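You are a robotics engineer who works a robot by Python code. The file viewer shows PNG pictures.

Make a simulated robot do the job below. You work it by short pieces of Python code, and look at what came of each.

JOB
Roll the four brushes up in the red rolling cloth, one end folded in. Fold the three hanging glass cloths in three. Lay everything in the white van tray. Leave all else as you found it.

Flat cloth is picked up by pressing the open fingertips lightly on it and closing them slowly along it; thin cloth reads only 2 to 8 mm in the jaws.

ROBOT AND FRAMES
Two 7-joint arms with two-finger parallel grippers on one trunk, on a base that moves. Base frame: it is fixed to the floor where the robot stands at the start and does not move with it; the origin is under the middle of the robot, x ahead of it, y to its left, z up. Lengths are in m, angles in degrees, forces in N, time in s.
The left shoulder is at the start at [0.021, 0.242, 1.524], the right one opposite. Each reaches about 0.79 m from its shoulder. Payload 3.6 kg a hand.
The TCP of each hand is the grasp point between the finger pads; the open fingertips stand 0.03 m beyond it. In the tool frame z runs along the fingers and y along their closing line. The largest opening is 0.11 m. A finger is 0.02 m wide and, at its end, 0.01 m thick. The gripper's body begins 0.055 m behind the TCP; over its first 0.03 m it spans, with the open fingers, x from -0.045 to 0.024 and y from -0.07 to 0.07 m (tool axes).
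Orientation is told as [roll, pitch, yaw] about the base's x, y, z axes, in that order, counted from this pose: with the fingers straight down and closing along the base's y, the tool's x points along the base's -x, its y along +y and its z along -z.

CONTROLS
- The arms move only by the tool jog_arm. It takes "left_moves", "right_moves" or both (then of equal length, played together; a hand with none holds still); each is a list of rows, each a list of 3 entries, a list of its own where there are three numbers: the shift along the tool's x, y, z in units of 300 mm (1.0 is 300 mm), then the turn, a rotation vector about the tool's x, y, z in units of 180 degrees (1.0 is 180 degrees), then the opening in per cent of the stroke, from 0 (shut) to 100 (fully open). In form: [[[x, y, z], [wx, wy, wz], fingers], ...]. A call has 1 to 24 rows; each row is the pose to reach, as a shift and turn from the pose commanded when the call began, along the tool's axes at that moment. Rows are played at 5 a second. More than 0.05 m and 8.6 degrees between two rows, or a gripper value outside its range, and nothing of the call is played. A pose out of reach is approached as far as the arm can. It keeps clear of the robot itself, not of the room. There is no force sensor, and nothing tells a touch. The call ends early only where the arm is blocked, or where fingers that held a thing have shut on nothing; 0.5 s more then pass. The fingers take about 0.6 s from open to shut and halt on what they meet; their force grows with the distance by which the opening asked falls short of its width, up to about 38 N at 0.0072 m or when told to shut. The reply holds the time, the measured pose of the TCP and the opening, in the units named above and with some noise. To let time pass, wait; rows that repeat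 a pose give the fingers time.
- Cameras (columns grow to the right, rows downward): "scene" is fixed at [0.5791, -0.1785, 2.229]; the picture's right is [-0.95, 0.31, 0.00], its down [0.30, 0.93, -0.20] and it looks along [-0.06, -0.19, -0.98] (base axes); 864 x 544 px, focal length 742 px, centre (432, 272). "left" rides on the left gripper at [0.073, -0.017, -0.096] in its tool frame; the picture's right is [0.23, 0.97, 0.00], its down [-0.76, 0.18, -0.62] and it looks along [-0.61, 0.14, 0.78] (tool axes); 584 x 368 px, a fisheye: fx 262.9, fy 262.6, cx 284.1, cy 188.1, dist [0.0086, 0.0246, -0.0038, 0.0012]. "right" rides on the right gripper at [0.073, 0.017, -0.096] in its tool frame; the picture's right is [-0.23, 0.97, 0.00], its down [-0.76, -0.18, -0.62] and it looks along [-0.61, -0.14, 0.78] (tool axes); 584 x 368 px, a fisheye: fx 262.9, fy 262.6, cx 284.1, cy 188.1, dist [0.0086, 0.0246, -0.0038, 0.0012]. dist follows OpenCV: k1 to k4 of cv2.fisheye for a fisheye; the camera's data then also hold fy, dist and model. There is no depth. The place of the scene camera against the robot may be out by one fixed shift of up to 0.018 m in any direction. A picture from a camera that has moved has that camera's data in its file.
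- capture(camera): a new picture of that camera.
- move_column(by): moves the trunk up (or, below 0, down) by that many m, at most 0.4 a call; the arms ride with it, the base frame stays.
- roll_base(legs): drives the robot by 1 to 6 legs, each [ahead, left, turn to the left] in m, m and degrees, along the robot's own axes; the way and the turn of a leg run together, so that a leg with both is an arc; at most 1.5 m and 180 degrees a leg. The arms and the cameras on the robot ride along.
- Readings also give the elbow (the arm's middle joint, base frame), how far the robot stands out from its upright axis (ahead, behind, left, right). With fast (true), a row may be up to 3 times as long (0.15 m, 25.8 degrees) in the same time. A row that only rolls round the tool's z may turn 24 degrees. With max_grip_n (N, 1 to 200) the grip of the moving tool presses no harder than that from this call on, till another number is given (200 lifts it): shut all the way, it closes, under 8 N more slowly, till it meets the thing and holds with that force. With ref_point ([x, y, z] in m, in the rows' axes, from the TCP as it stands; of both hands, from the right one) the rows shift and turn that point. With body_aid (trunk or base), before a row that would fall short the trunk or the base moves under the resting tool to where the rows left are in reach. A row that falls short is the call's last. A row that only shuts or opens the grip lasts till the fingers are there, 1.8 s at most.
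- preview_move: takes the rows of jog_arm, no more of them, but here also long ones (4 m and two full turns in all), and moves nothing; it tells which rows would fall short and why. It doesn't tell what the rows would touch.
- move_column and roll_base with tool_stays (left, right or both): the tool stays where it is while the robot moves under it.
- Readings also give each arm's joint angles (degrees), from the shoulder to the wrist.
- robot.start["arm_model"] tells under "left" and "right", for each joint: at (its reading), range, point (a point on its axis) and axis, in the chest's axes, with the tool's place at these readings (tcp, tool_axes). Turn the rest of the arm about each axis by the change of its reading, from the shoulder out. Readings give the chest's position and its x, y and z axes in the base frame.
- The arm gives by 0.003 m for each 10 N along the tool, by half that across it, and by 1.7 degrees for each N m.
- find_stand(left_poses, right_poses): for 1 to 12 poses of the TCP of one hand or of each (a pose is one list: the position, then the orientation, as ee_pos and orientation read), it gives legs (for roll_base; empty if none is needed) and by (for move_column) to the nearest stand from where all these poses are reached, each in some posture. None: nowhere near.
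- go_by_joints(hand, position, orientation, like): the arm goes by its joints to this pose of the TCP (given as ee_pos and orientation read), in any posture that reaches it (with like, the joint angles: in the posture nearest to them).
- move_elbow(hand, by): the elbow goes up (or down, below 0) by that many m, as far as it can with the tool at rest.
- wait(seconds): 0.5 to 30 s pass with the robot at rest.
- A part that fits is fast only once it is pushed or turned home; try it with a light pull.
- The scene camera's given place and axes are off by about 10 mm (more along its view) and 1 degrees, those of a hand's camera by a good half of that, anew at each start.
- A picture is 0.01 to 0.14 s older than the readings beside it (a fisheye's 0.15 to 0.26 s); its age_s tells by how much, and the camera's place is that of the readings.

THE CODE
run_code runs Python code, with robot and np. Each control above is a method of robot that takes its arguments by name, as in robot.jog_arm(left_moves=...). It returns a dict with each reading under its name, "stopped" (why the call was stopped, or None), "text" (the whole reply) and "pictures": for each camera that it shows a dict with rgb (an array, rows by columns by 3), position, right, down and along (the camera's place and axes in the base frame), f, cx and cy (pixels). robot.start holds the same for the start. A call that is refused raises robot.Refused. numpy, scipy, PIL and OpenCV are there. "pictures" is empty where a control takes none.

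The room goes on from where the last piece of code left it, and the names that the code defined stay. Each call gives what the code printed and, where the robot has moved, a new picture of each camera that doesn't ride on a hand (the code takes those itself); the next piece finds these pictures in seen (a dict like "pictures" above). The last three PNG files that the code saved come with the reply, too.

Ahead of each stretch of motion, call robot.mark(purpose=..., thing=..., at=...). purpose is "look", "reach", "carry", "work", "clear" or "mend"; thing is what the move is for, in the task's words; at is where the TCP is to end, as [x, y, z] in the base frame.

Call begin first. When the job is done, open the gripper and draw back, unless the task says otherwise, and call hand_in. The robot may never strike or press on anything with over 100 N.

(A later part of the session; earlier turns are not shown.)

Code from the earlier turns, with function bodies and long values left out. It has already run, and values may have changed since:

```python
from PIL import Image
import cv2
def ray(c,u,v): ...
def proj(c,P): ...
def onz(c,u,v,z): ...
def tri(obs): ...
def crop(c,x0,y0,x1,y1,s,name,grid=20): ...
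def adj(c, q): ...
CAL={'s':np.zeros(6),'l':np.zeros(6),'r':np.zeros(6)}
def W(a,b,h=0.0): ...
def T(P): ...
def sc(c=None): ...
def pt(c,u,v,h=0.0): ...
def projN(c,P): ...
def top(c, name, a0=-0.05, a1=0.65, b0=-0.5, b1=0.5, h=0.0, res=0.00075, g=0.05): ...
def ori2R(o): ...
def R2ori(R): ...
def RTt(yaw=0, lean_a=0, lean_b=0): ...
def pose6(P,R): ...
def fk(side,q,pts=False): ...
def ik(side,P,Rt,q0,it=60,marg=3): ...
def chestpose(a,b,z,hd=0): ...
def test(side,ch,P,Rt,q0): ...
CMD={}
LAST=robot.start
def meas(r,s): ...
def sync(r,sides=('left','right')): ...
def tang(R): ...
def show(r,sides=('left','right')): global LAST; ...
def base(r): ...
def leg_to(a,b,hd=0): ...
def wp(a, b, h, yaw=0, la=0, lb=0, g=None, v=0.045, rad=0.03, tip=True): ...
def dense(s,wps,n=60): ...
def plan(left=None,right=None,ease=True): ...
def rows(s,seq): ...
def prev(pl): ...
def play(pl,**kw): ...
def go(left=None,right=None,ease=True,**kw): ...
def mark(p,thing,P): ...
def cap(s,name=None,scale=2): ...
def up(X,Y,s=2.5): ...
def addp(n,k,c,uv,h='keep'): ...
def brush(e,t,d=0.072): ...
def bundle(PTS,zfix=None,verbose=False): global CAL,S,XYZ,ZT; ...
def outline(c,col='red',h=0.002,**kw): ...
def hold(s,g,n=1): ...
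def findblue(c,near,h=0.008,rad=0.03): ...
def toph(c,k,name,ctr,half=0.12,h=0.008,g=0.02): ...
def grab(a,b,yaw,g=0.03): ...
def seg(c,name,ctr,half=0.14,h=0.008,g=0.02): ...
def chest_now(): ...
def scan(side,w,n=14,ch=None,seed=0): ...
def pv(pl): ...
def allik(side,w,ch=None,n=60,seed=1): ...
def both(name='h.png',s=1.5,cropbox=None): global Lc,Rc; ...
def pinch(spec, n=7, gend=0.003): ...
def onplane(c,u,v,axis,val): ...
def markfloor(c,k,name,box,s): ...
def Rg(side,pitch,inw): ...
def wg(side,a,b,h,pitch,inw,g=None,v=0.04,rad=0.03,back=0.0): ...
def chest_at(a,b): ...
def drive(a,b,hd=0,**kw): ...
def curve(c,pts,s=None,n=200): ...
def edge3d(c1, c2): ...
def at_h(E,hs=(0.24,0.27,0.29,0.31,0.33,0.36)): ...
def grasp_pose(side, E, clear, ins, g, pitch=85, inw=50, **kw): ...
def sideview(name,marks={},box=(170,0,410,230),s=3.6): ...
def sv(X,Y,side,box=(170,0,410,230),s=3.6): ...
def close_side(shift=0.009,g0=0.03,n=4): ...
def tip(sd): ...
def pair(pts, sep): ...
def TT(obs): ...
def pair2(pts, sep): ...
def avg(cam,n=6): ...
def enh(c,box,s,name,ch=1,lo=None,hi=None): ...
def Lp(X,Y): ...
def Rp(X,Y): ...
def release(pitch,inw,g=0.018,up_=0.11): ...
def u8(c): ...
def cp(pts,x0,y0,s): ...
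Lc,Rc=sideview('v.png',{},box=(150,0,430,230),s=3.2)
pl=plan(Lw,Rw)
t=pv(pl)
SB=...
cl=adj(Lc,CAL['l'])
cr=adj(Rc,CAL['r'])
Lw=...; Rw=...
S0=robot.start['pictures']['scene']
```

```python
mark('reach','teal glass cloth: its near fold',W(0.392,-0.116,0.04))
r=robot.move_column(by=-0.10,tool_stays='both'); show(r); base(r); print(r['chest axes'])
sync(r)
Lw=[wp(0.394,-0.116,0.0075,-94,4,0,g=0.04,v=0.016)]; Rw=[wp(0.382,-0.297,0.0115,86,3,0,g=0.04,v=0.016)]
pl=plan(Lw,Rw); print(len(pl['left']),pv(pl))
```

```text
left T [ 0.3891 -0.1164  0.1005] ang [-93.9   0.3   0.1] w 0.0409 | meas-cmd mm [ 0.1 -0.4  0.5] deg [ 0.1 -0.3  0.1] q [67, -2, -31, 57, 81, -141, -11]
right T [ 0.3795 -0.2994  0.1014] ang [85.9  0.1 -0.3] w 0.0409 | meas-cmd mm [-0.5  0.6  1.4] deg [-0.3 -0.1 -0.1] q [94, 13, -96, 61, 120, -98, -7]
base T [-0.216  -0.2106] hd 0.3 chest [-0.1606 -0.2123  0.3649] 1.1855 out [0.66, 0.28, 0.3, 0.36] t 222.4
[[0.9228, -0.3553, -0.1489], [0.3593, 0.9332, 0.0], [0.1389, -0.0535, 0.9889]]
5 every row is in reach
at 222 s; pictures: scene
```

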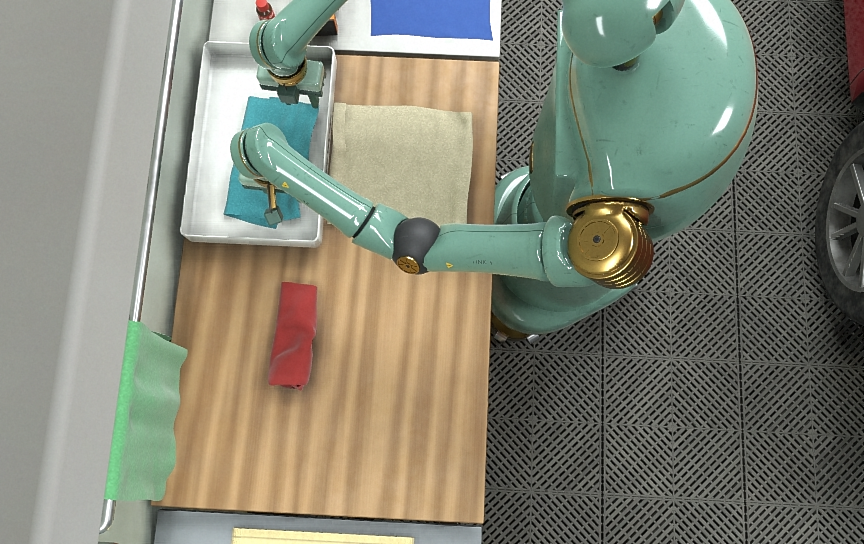

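```python
G0=0.026
Lw=[wp(0.3745+G0/2,-0.116,0.0065,-94,4,0,g=G0,v=0.016)]; Rw=[wp(0.3605+G0/2,-0.297,0.0115,86,2,0,g=G0,v=0.016)]
pl=plan(Lw,Rw); t=pv(pl); print(len(pl['left']),t)
if t.startswith('every'):
    mark('reach','teal glass cloth: its near fold',Lw[-1]['P'])
    r=play(pl); both('h.png',3.0,(160,60,420,250))
```

```text
6 every row is in reach
left T [ 0.3851 -0.1162  0.0355] ang [-93.9   3.5   0.1] w 0.0259 | meas-cmd mm [-0.3 -0.2 -0.9] deg [0.1 0.5 0.1] q [61, 0, -36, 58, 69, -123, -21]
right T [ 0.3722 -0.297   0.0409] ang [85.9  1.8  0.3] w 0.0259 | meas-cmd mm [-0.2  0.  -0.6] deg [ 0.3  0.2 -0.1] q [88, 13, -97, 62, 110, -90, -9]
at 224 s; pictures: scene, h.png
```

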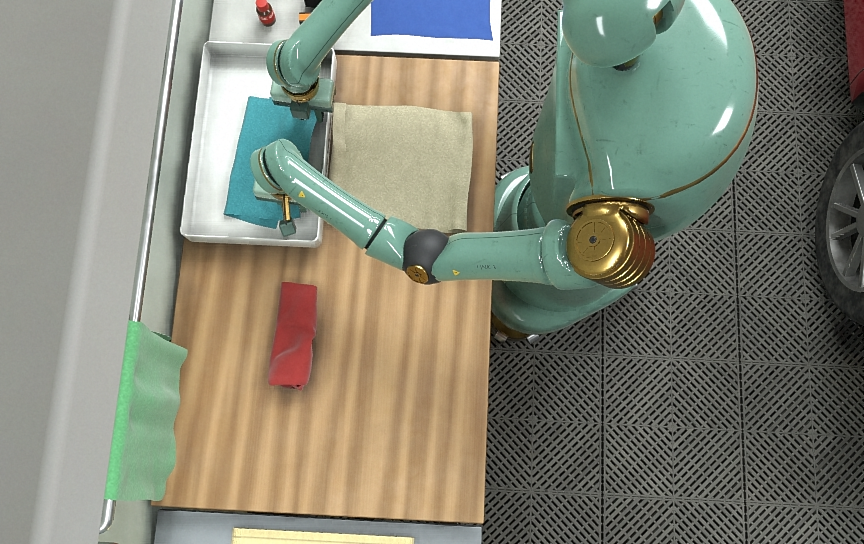

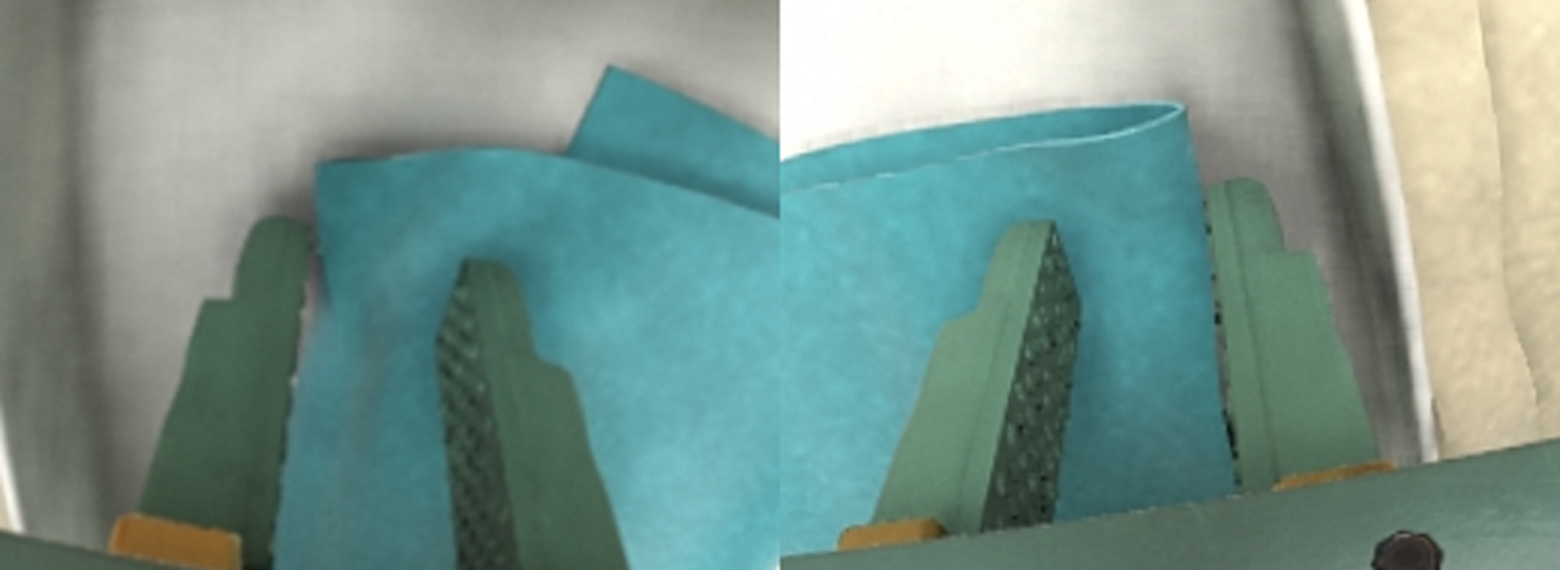

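```python
def down(sd,dz): P,Rm=CMD[sd]; return P-np.array([0,0,dz]),Rm
sp={}
for sd,dz in (('left',0.0012),('right',0.002)):
    P,Rm=down(sd,dz); sp[sd]=(P,Rm,G0,(G0/2-0.002,0,0))
pl=pinch(sp,n=6)
for sd in pl: pl[sd]=[(sp[sd][0],sp[sd][1],G0)]+pl[sd]
mark('reach','teal glass cloth: pinch its near fold',pl['left'][-1][0])
r=play(pl); both('h.png',3.0,(160,60,420,250))
```

```text
left T [ 0.3961 -0.116   0.035 ] ang [-93.9   3.8   0. ] w 0.0024 | meas-cmd mm [-0.3  0.  -0.2] deg [0.  0.2 0.1] q [63, -1, -36, 53, 68, -120, -24]
right T [ 0.3832 -0.2963  0.0397] ang [86.   1.9  0.3] w 0.0021 | meas-cmd mm [-0.2  0.7  0.2] deg [ 0.3  0.1 -0. ] q [87, 11, -96, 57, 110, -90, -12]
at 226 s; pictures: scene, h.png
```

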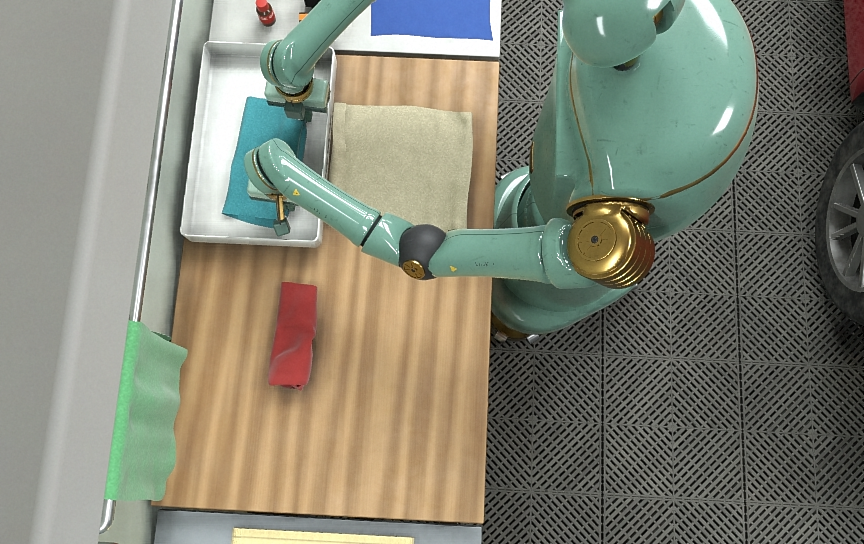

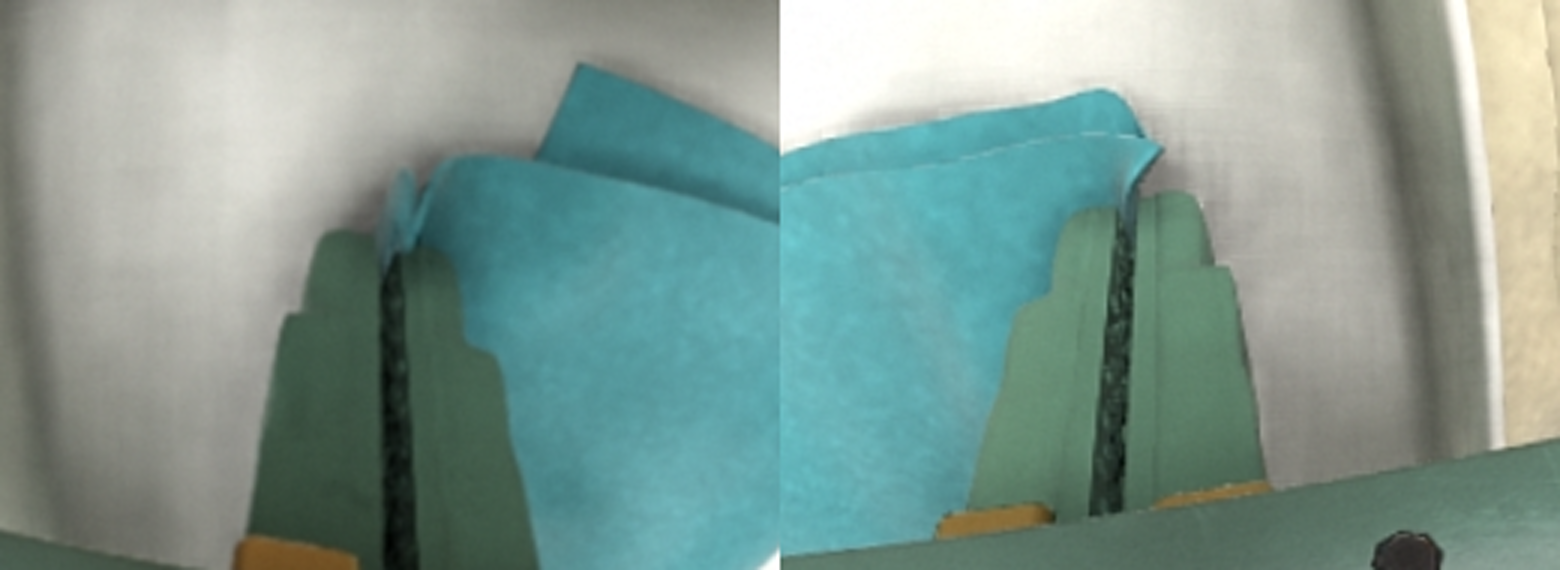

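```python
SEP=float(np.linalg.norm((tip('left')-tip('right'))[:2])); print(SEP,tip('left'),tip('right'))
RO3=np.array([0.003,0,0.004])
def pair3(pts,sep):
    # pts: (a, b centre, h, yaw of the hands' line, lean along a, lean inward, speed, radius); pinch from above
    Lw=[];Rw=[]
    for a,b,h,yw,la,li,v,rad in pts:
        s,c=np.sin(np.radians(yw))*sep/2,np.cos(np.radians(yw))*sep/2
        Lw.append(wp(a-s,b+c,h,-90+yw,la,-li,v=v,rad=rad)); Rw.append(wp(a+s+RO3[0],b-c,h+RO3[2],90+yw,la,li,v=v,rad=rad))
    return Lw,Rw
Lw,Rw=pair3([(0.405,-0.206,0.09,-3,8,0,0.022,0.03),(0.40,-0.205,0.20,-1,12,3,0.03,0.03),(0.372,-0.203,0.285,0,15,4,0.025,0.03)],SEP)
pl=plan(Lw,Rw); t=pv(pl); print(len(pl['left']),t)
if t.startswith('every'):
    mark('mend','teal glass cloth: lift it to lay it square',Lw[-1]['P'])
    r=play(pl); SB=cap('scene'); crop(SB,180,0,380,260,4,'s.png'); both('h.png',1.6)
```

```text
0.18154062906137575 [ 0.3985 -0.116   0.0053] [ 0.3845 -0.297   0.0095]
13 every row is in reach
left T [ 0.3654 -0.1096  0.3134] ang [-90.2  14.6  -4.2] w 0.0024 | meas-cmd mm [ 1.2  0.6 -0.5] deg [-0.1  0.4 -0.2] q [94, 17, -56, 81, 123, -142, 20]
right T [ 0.3679 -0.2972  0.3176] ang [89.9 14.7  4.3] w 0.0021 | meas-cmd mm [ 0.7 -1.4 -0.3] deg [ 0.3  0.3 -0.1] q [116, 22, -90, 79, 128, -106, 3]
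at 230 s; pictures: scene, s.png, h.png
```

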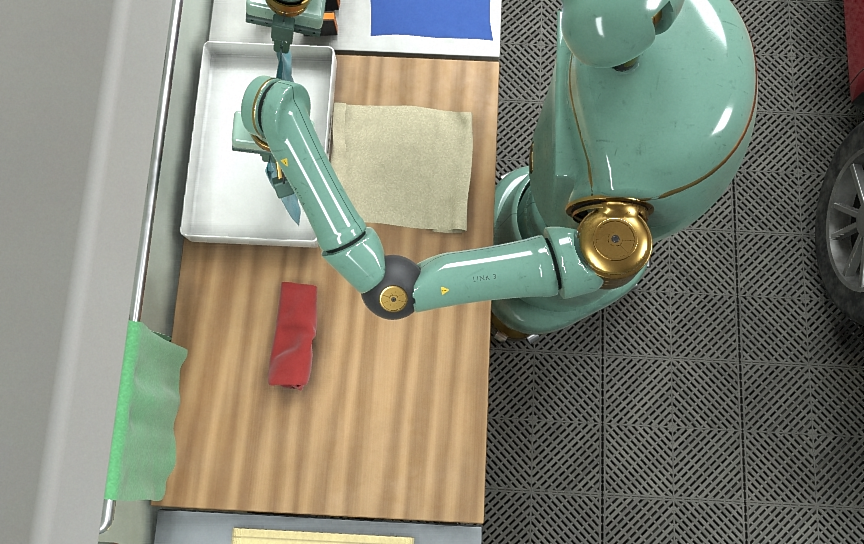

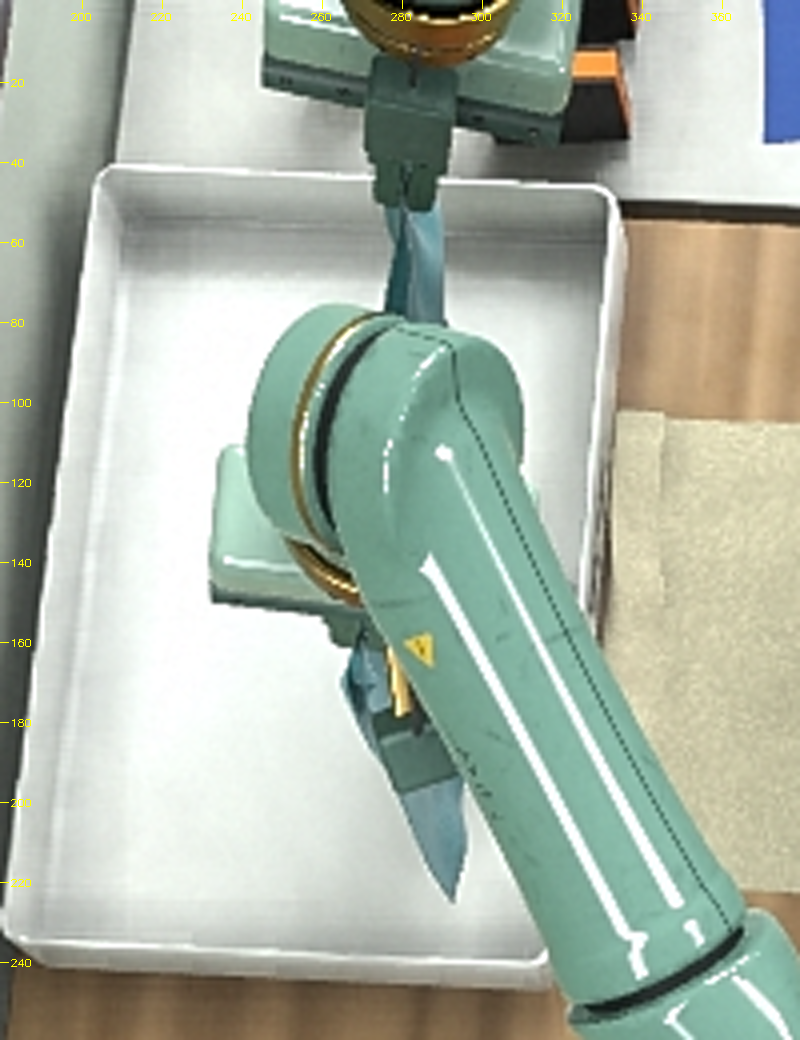

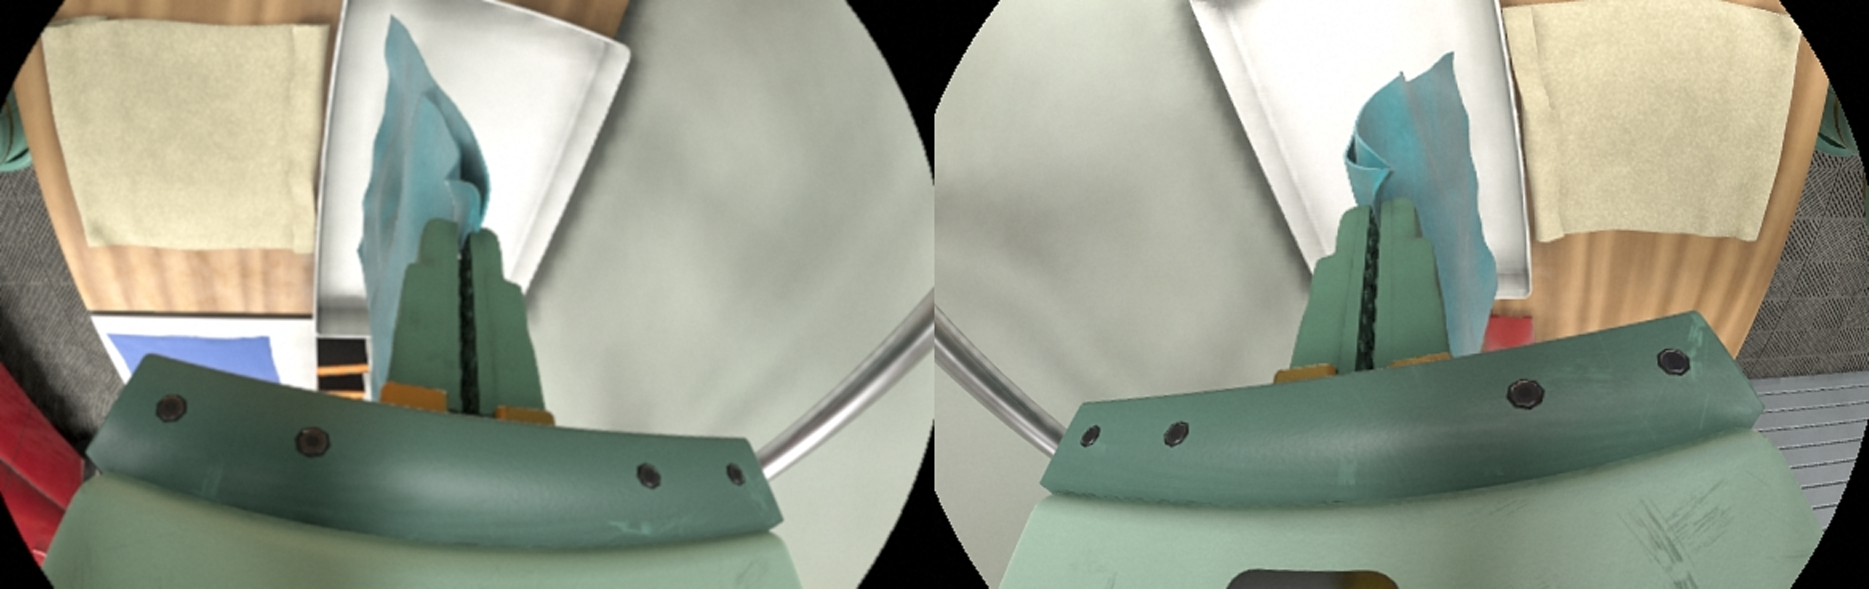

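```python
Sa=avg('scene',3); La=avg('left',4); Ra=avg('right',4)
crop(u8(La),200,0,340,230,5,'l.png',10); crop(u8(Ra),230,10,370,240,5,'r.png',10)
Sc=sc(Sa); cl=adj(La,CAL['l']); cr=adj(Ra,CAL['r'])
print('s3L',TT([(Sc,292.7,224.5),(cl,*up(390,15,1.6))]))
for h in (0.02,0.03,0.04,0.05):
    P=pt(cr,*up(1453-934.4,52,1.6),h); print('s3R',np.round(P,4),round(np.linalg.norm(P-tip('right')),3),np.round(proj(cl,W(*P)),1))
for h in (0.18,0.19,0.20):
    P=pt(cr,*up(1402-934.4,72,1.6),h); Q=pt(cl,*up(425,92,1.6),h); print('s1R',np.round(P,4),round(np.linalg.norm(P-tip('right')),3),'s1L',np.round(Q,4),round(np.linalg.norm(Q-tip('left')),3))
print(tip('left'),tip('right'))
```

```text
s3L (array([ 0.3652, -0.0594,  0.0826]), [0.0053, 0.0053])
s3R [ 0.3807 -0.3055  0.02  ] 0.269 [227.3 150.5]
s3R [ 0.3792 -0.3072  0.03  ] 0.259 [226.7 154.7]
s3R [ 0.3778 -0.3089  0.04  ] 0.249 [226.2 159. ]
s3R [ 0.3763 -0.3105  0.05  ] 0.24 [225.6 163.4]
s1R [ 0.3862 -0.3261  0.18  ] 0.114 s1L [ 0.3743 -0.0884  0.18  ] 0.108
s1R [ 0.3835 -0.328   0.19  ] 0.105 s1L [ 0.3719 -0.0857  0.19  ] 0.099
s1R [ 0.3807 -0.33    0.2   ] 0.096 s1L [ 0.3696 -0.0829  0.2   ] 0.09
[ 0.372  -0.1122  0.285 ] [ 0.375  -0.2938  0.289 ]
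at 231 s; pictures: l.png, r.png
```

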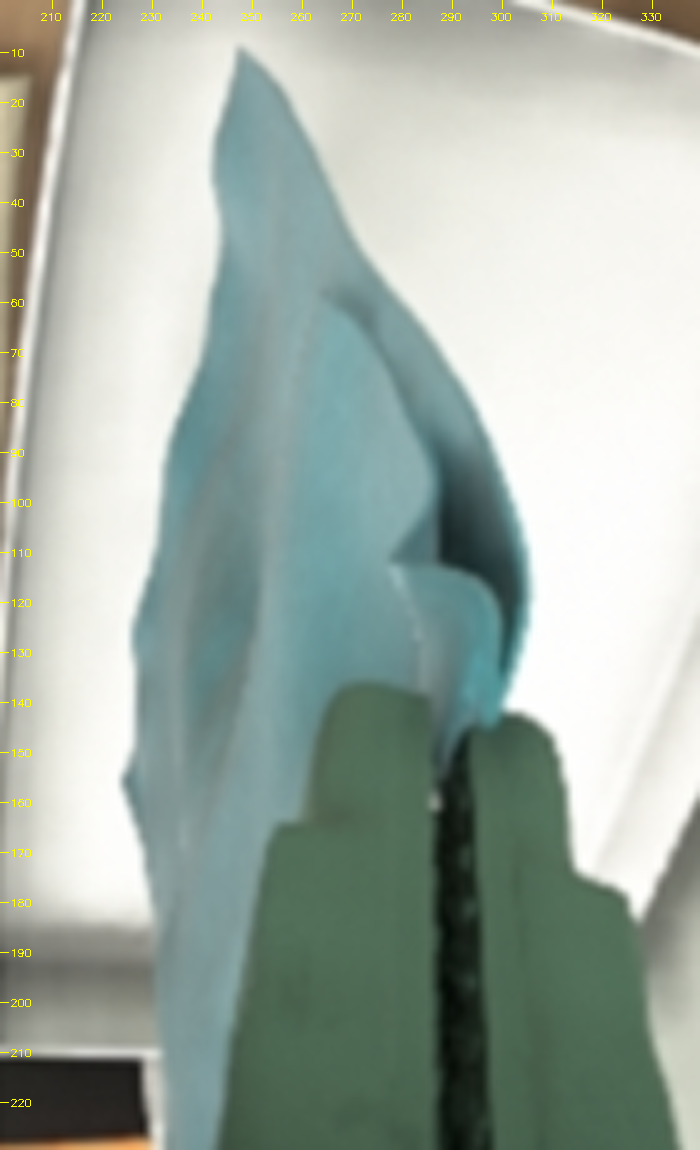

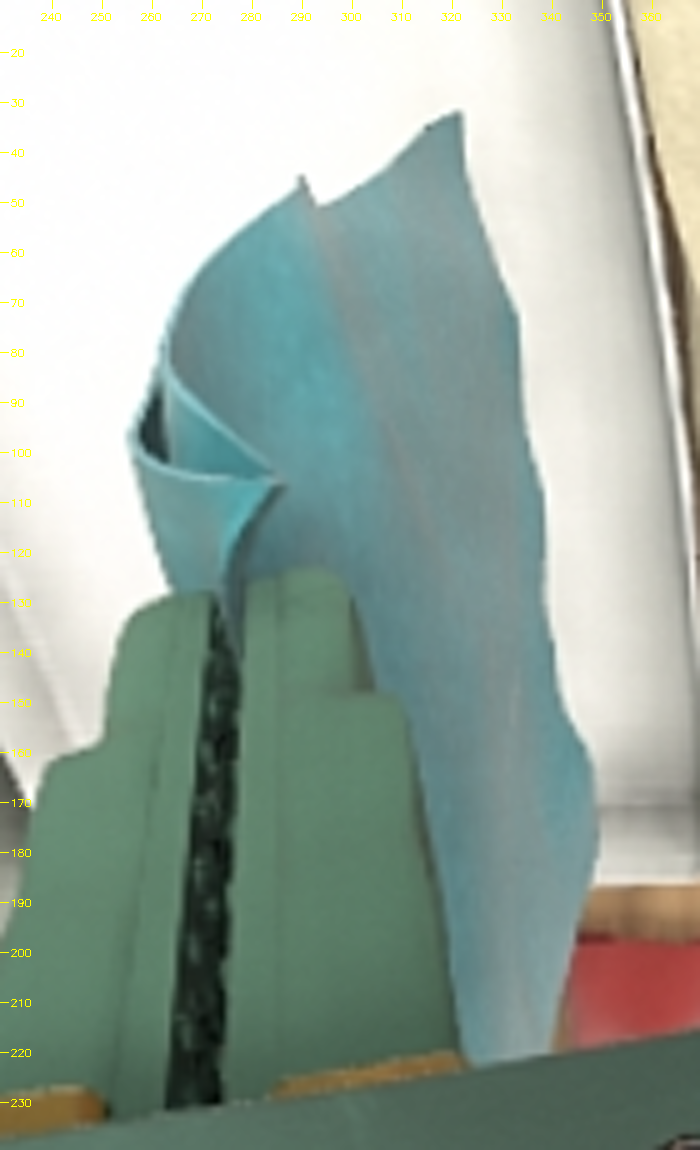

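```python
Lw,Rw=pair3([(0.358,-0.212,0.266,0,15,4,0.014,0.008),(0.39,-0.214,0.232,0,18,4,0.02,0.02),(0.502,-0.218,0.126,0,28,4,0.02,0.02)],SEP)
pl=plan(Lw,Rw); t=pv(pl); print(len(pl['left']),t)
if t.startswith('every'):
    mark('work','teal glass cloth: lay its first third in the tray',Lw[-1]['P'])
    r=play(pl); SB=cap('scene'); crop(SB,180,0,380,260,4,'s.png'); both('h.png',1.6)
```

```text
13 every row is in reach
left T [ 0.4881 -0.1253  0.1511] ang [-90.5  27.9  -4.1] w 0.0024 | meas-cmd mm [ 0.1  0.1 -1.3] deg [ 0.1  0.1 -0.4] q [78, 5, -50, 54, 66, -96, -25]
right T [ 0.4909 -0.3115  0.1553] ang [90.2 27.7  4.6] w 0.0021 | meas-cmd mm [-0.  -0.8 -1.1] deg [0.5 0.3 0.2] q [95, 14, -91, 56, 92, -76, -21]
at 235 s; pictures: scene, s.png, h.png
```

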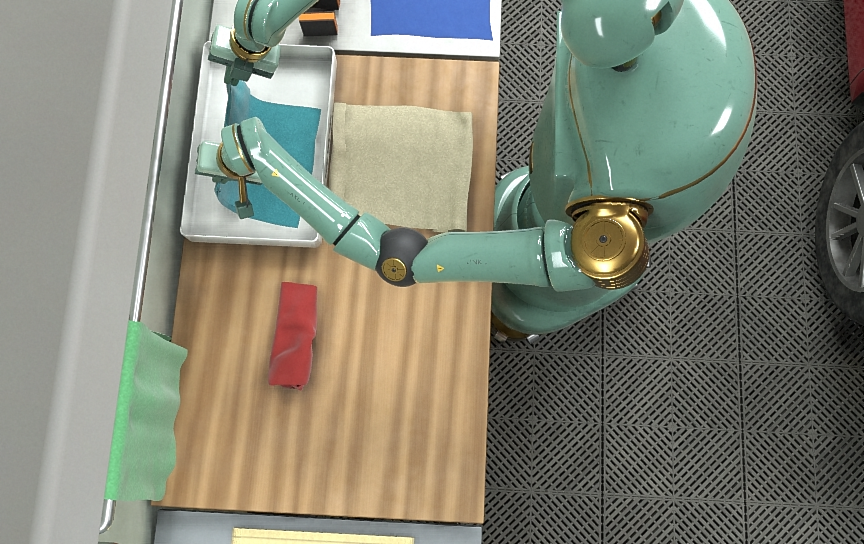

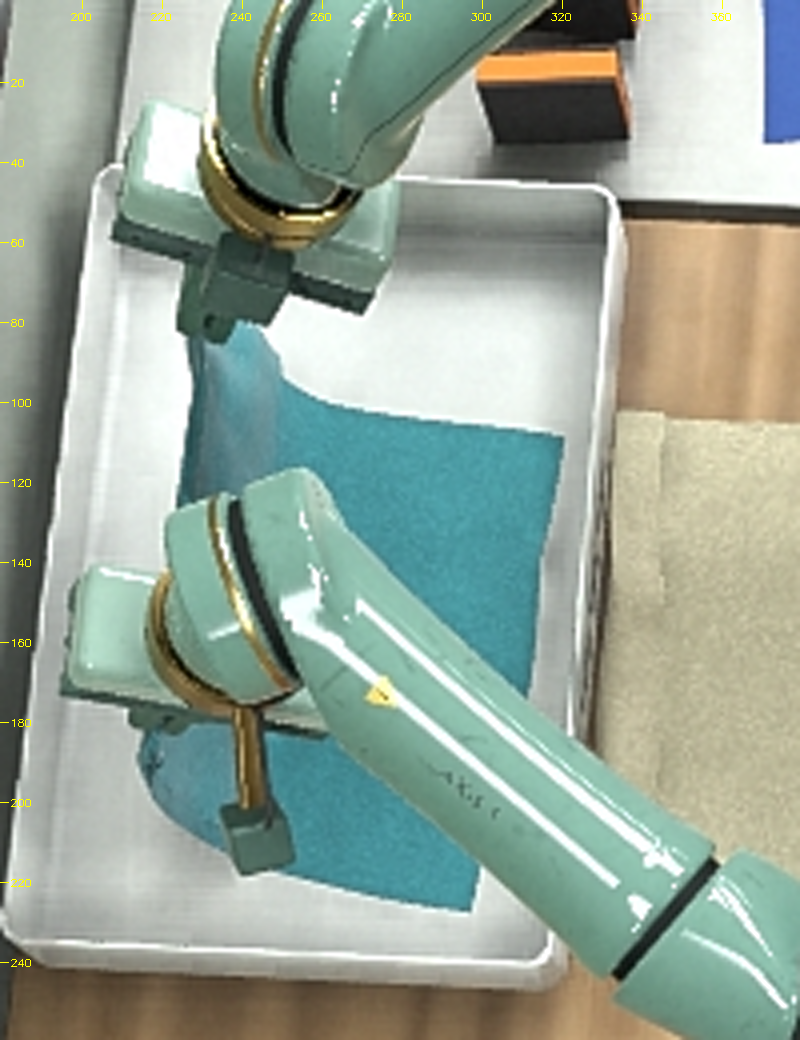

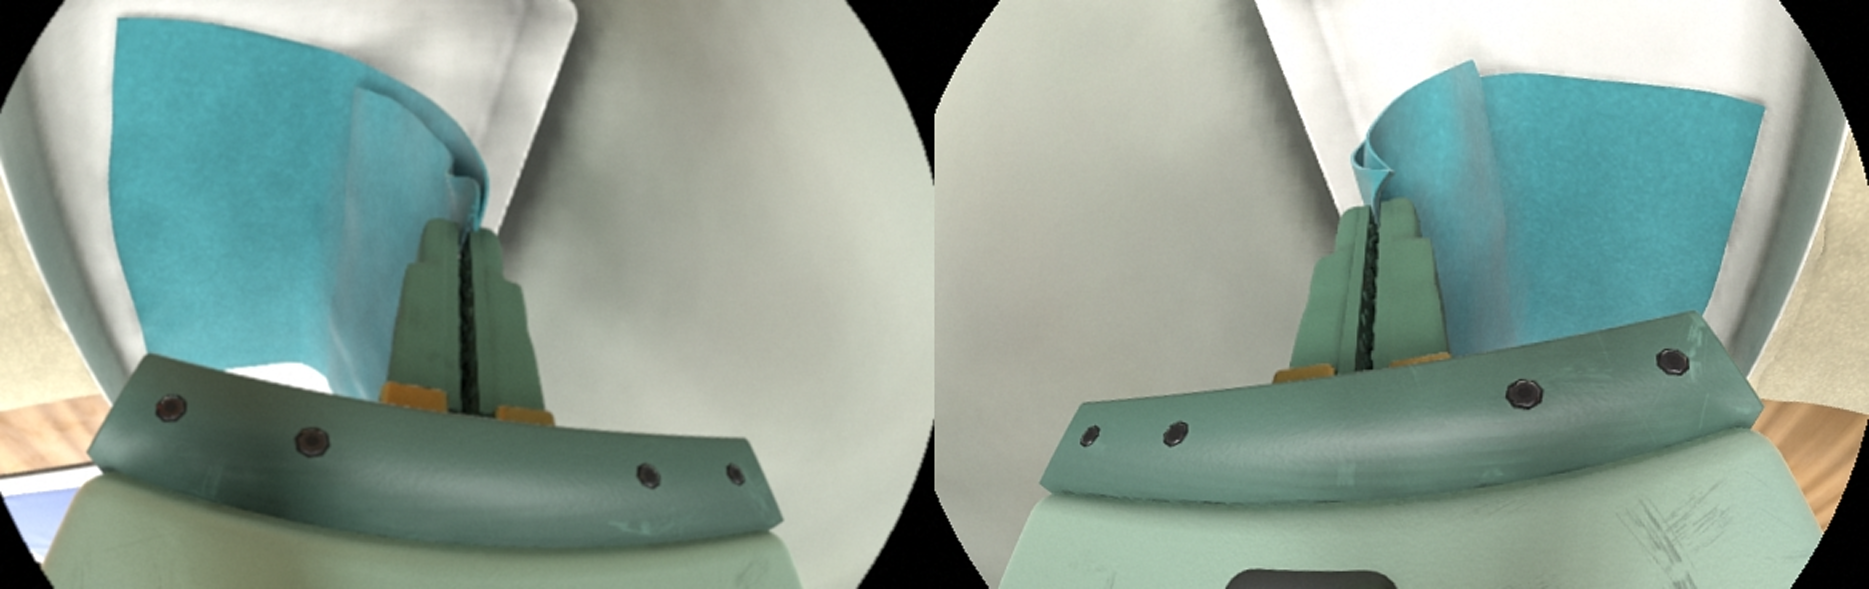

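```python
Sc=sc(SB); cl=adj(Lc,CAL['l']); cr=adj(Rc,CAL['r'])
print('s3R',np.round(pt(Sc,320,108.3,0.004),4),np.round(pt(cr,*up(1765-934.4,107,1.6),0.004),4),'s3L',np.round(pt(Sc,297,227,0.004),4),np.round(pt(cl,*up(118,18,1.6),0.004),4))
print('mid',np.round(pt(Sc,313,150,0.004),4),'edges',np.round(pt(Sc,262,101,0.004),4),np.round(pt(Sc,250,219,0.004),4))
for h in (0.01,0.02,0.03):
    P=pt(cr,*up(1473-934.4,60,1.6),h); Q=pt(cl,*up(357,85,1.6),h); print('s1R',np.round(P,4),round(np.linalg.norm(P-tip('right')),3),np.round(proj(Sc,W(*P)),1),'s1L',np.round(Q,4),round(np.linalg.norm(Q-tip('left')),3))
La=avg('left',4); Ra=avg('right',4)
enh(La,(170,20,340,260),5,'l.png',lo=60,hi=200); enh(Ra,(240,20,410,260),5,'r.png',lo=60,hi=200)
```

```text
s3R [ 0.3549 -0.3212  0.004 ] [ 0.3549 -0.3171  0.004 ] s3L [ 0.3776 -0.0738  0.004 ] [ 0.3777 -0.0735  0.004 ]
mid [ 0.3609 -0.2324  0.004 ] edges [ 0.4722 -0.3301  0.004 ] [ 0.4697 -0.0846  0.004 ]
s1R [ 0.5047 -0.3392  0.01  ] 0.124 [245.5  94.6] s1L [ 0.494  -0.1061  0.01  ] 0.118
s1R [ 0.5013 -0.3412  0.02  ] 0.115 [246.1  91.5] s1L [ 0.4908 -0.1032  0.02  ] 0.109
s1R [ 0.4979 -0.3433  0.03  ] 0.106 [246.8  88.4] s1L [ 0.4877 -0.1003  0.03  ] 0.101
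at 235 s; pictures: l.png, r.png
```

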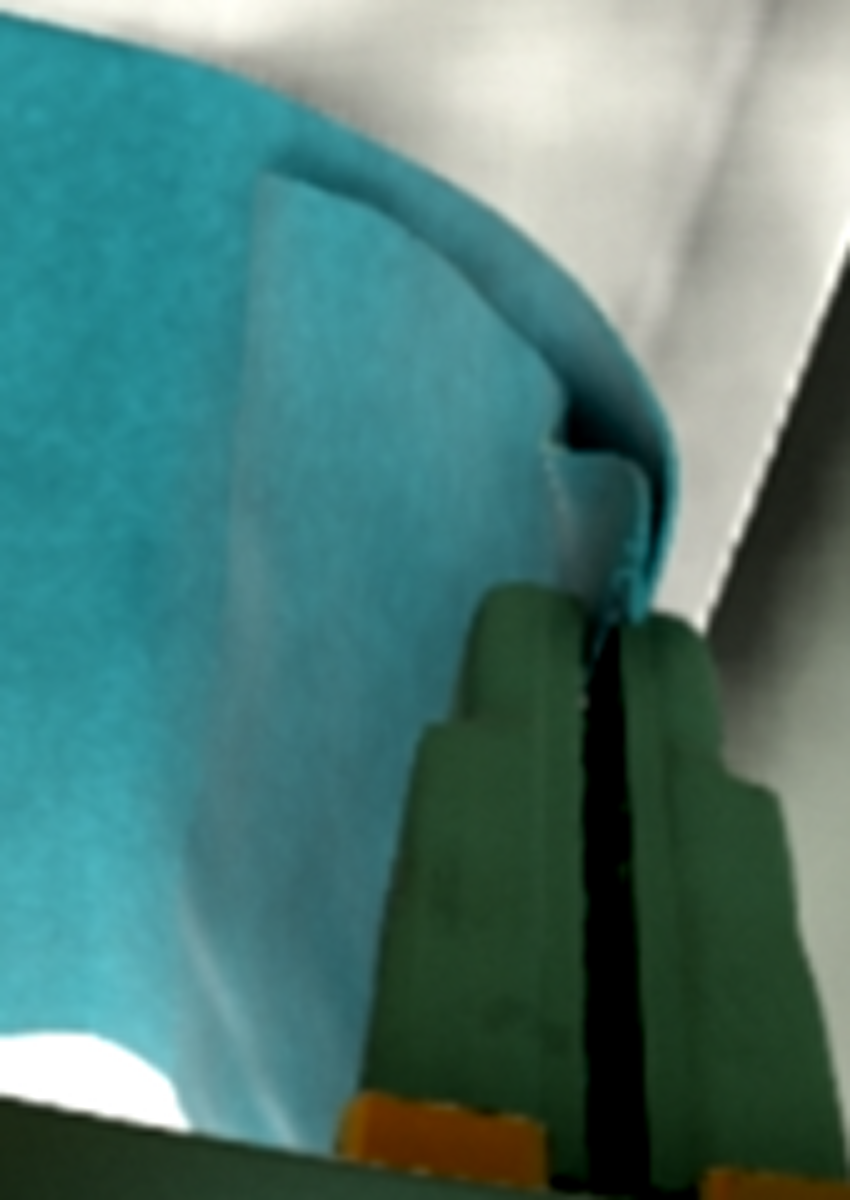

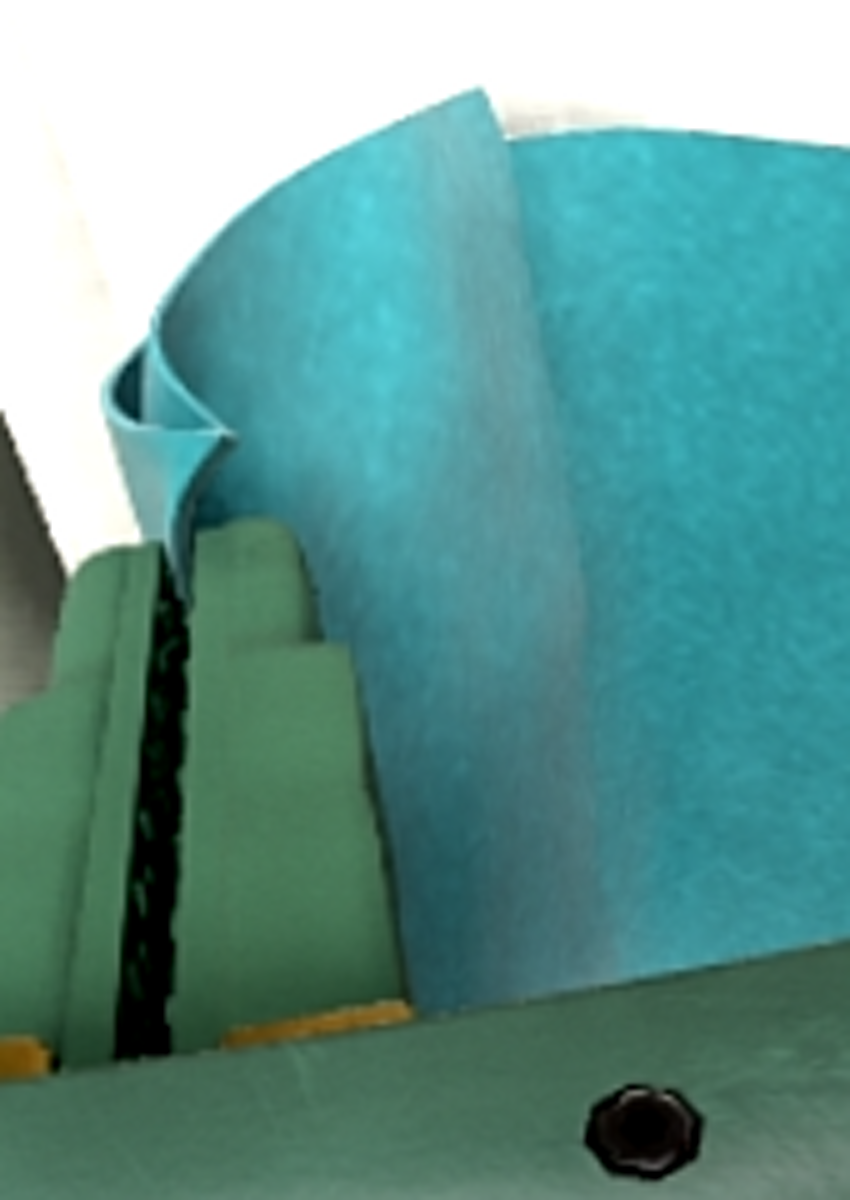

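```python
Lw,Rw=pair3([(0.468,-0.215,0.116,-1,22,4,0.014,0.015),(0.436,-0.213,0.096,-3,18,3,0.014,0.015)],SEP)
pl=plan(Lw,Rw); t=pv(pl); print(len(pl['left']),t)
if t.startswith('every'):
    mark('work','teal glass cloth: fold the other two thirds over the first',Lw[-1]['P'])
    r=play(pl); SB=cap('scene'); crop(SB,180,0,380,260,4,'s.png'); both('h.png',2.6,(110,0,470,300))
```

```text
7 every row is in reach
left T [ 0.4313 -0.1208  0.1227] ang [-93.1  17.9  -3.3] w 0.0024 | meas-cmd mm [-0.1  0.  -1.8] deg [-0.2  0.1 -0.1] q [72, 8, -50, 66, 76, -112, -17]
right T [ 0.4248 -0.3054  0.1269] ang [87.1 18.1  3.3] w 0.0021 | meas-cmd mm [-0.2 -0.2 -1.6] deg [ 0.3 -0.1  0.1] q [94, 19, -93, 70, 99, -85, -7]
at 237 s; pictures: scene, s.png, h.png
```

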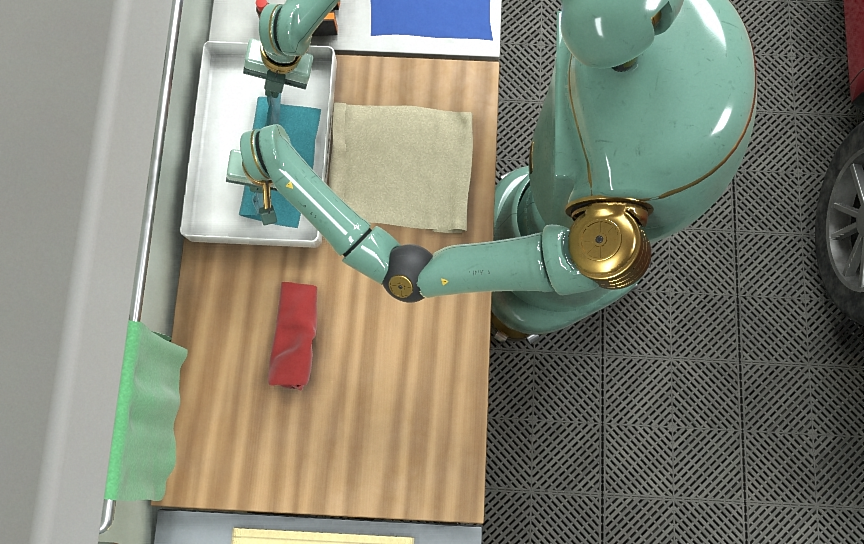

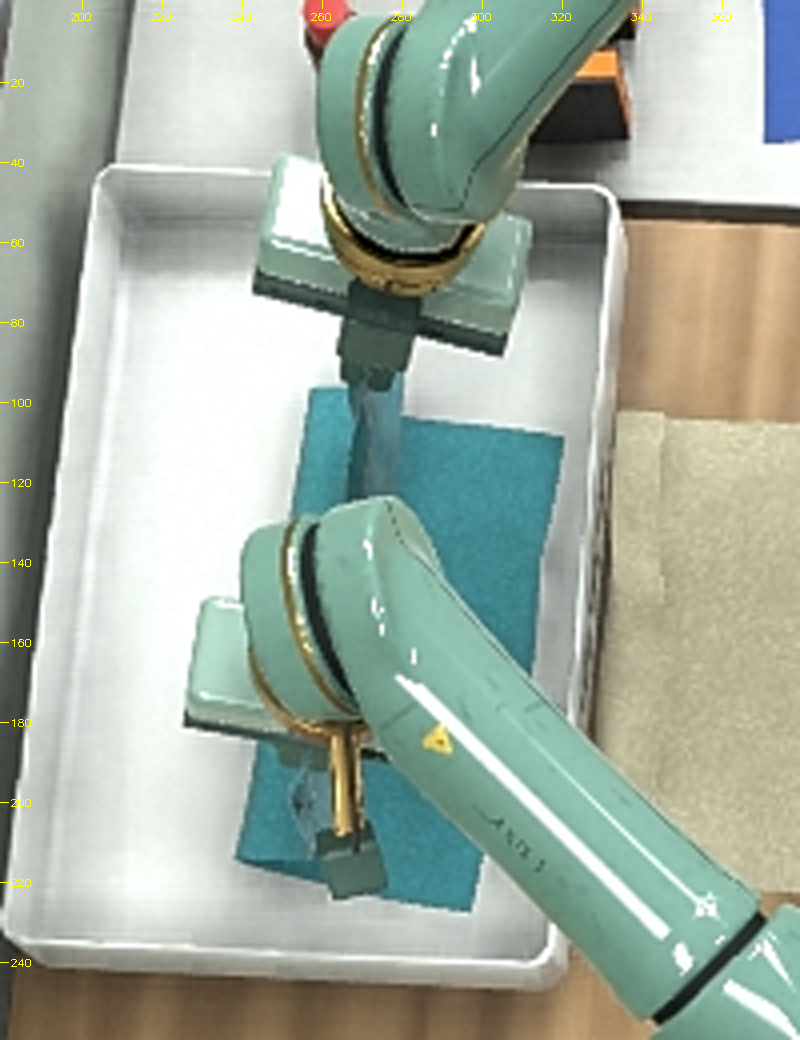

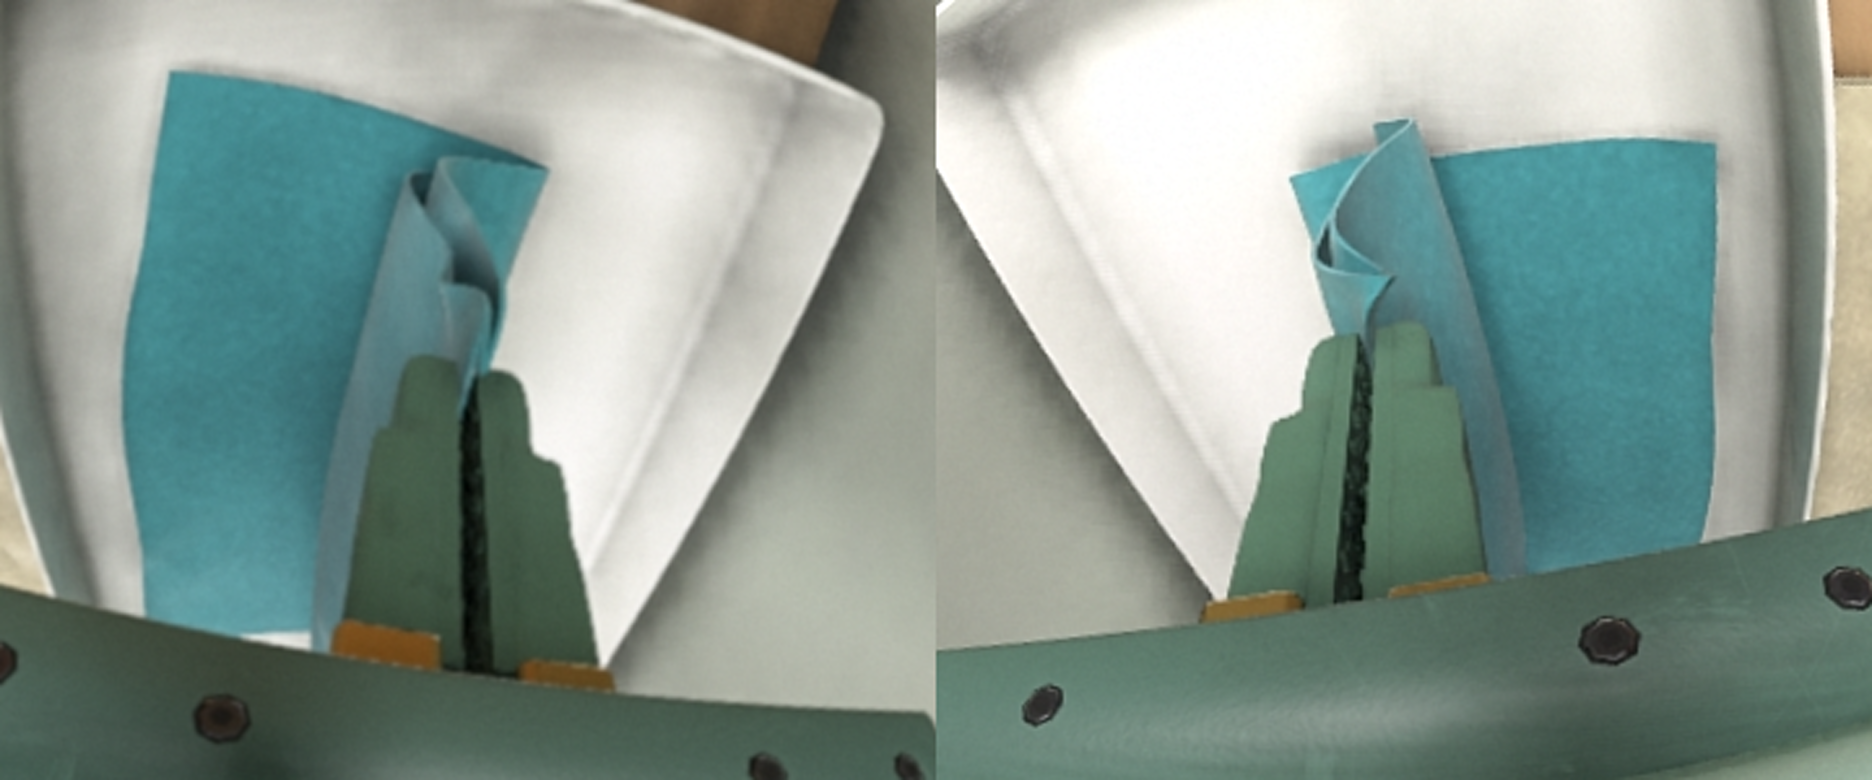

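```python
both('h.png',1.6)
S=cap('scene','s.png',2)
seg(S,'t.png',(0.36,-0.22),0.26,0.008)
print(tip('left'),tip('right'))
```

```text
[ 0.4408 -0.1224  0.096 ] [ 0.4342 -0.3036  0.1   ]
at 237 s; pictures: h.png, s.png, t.png
```

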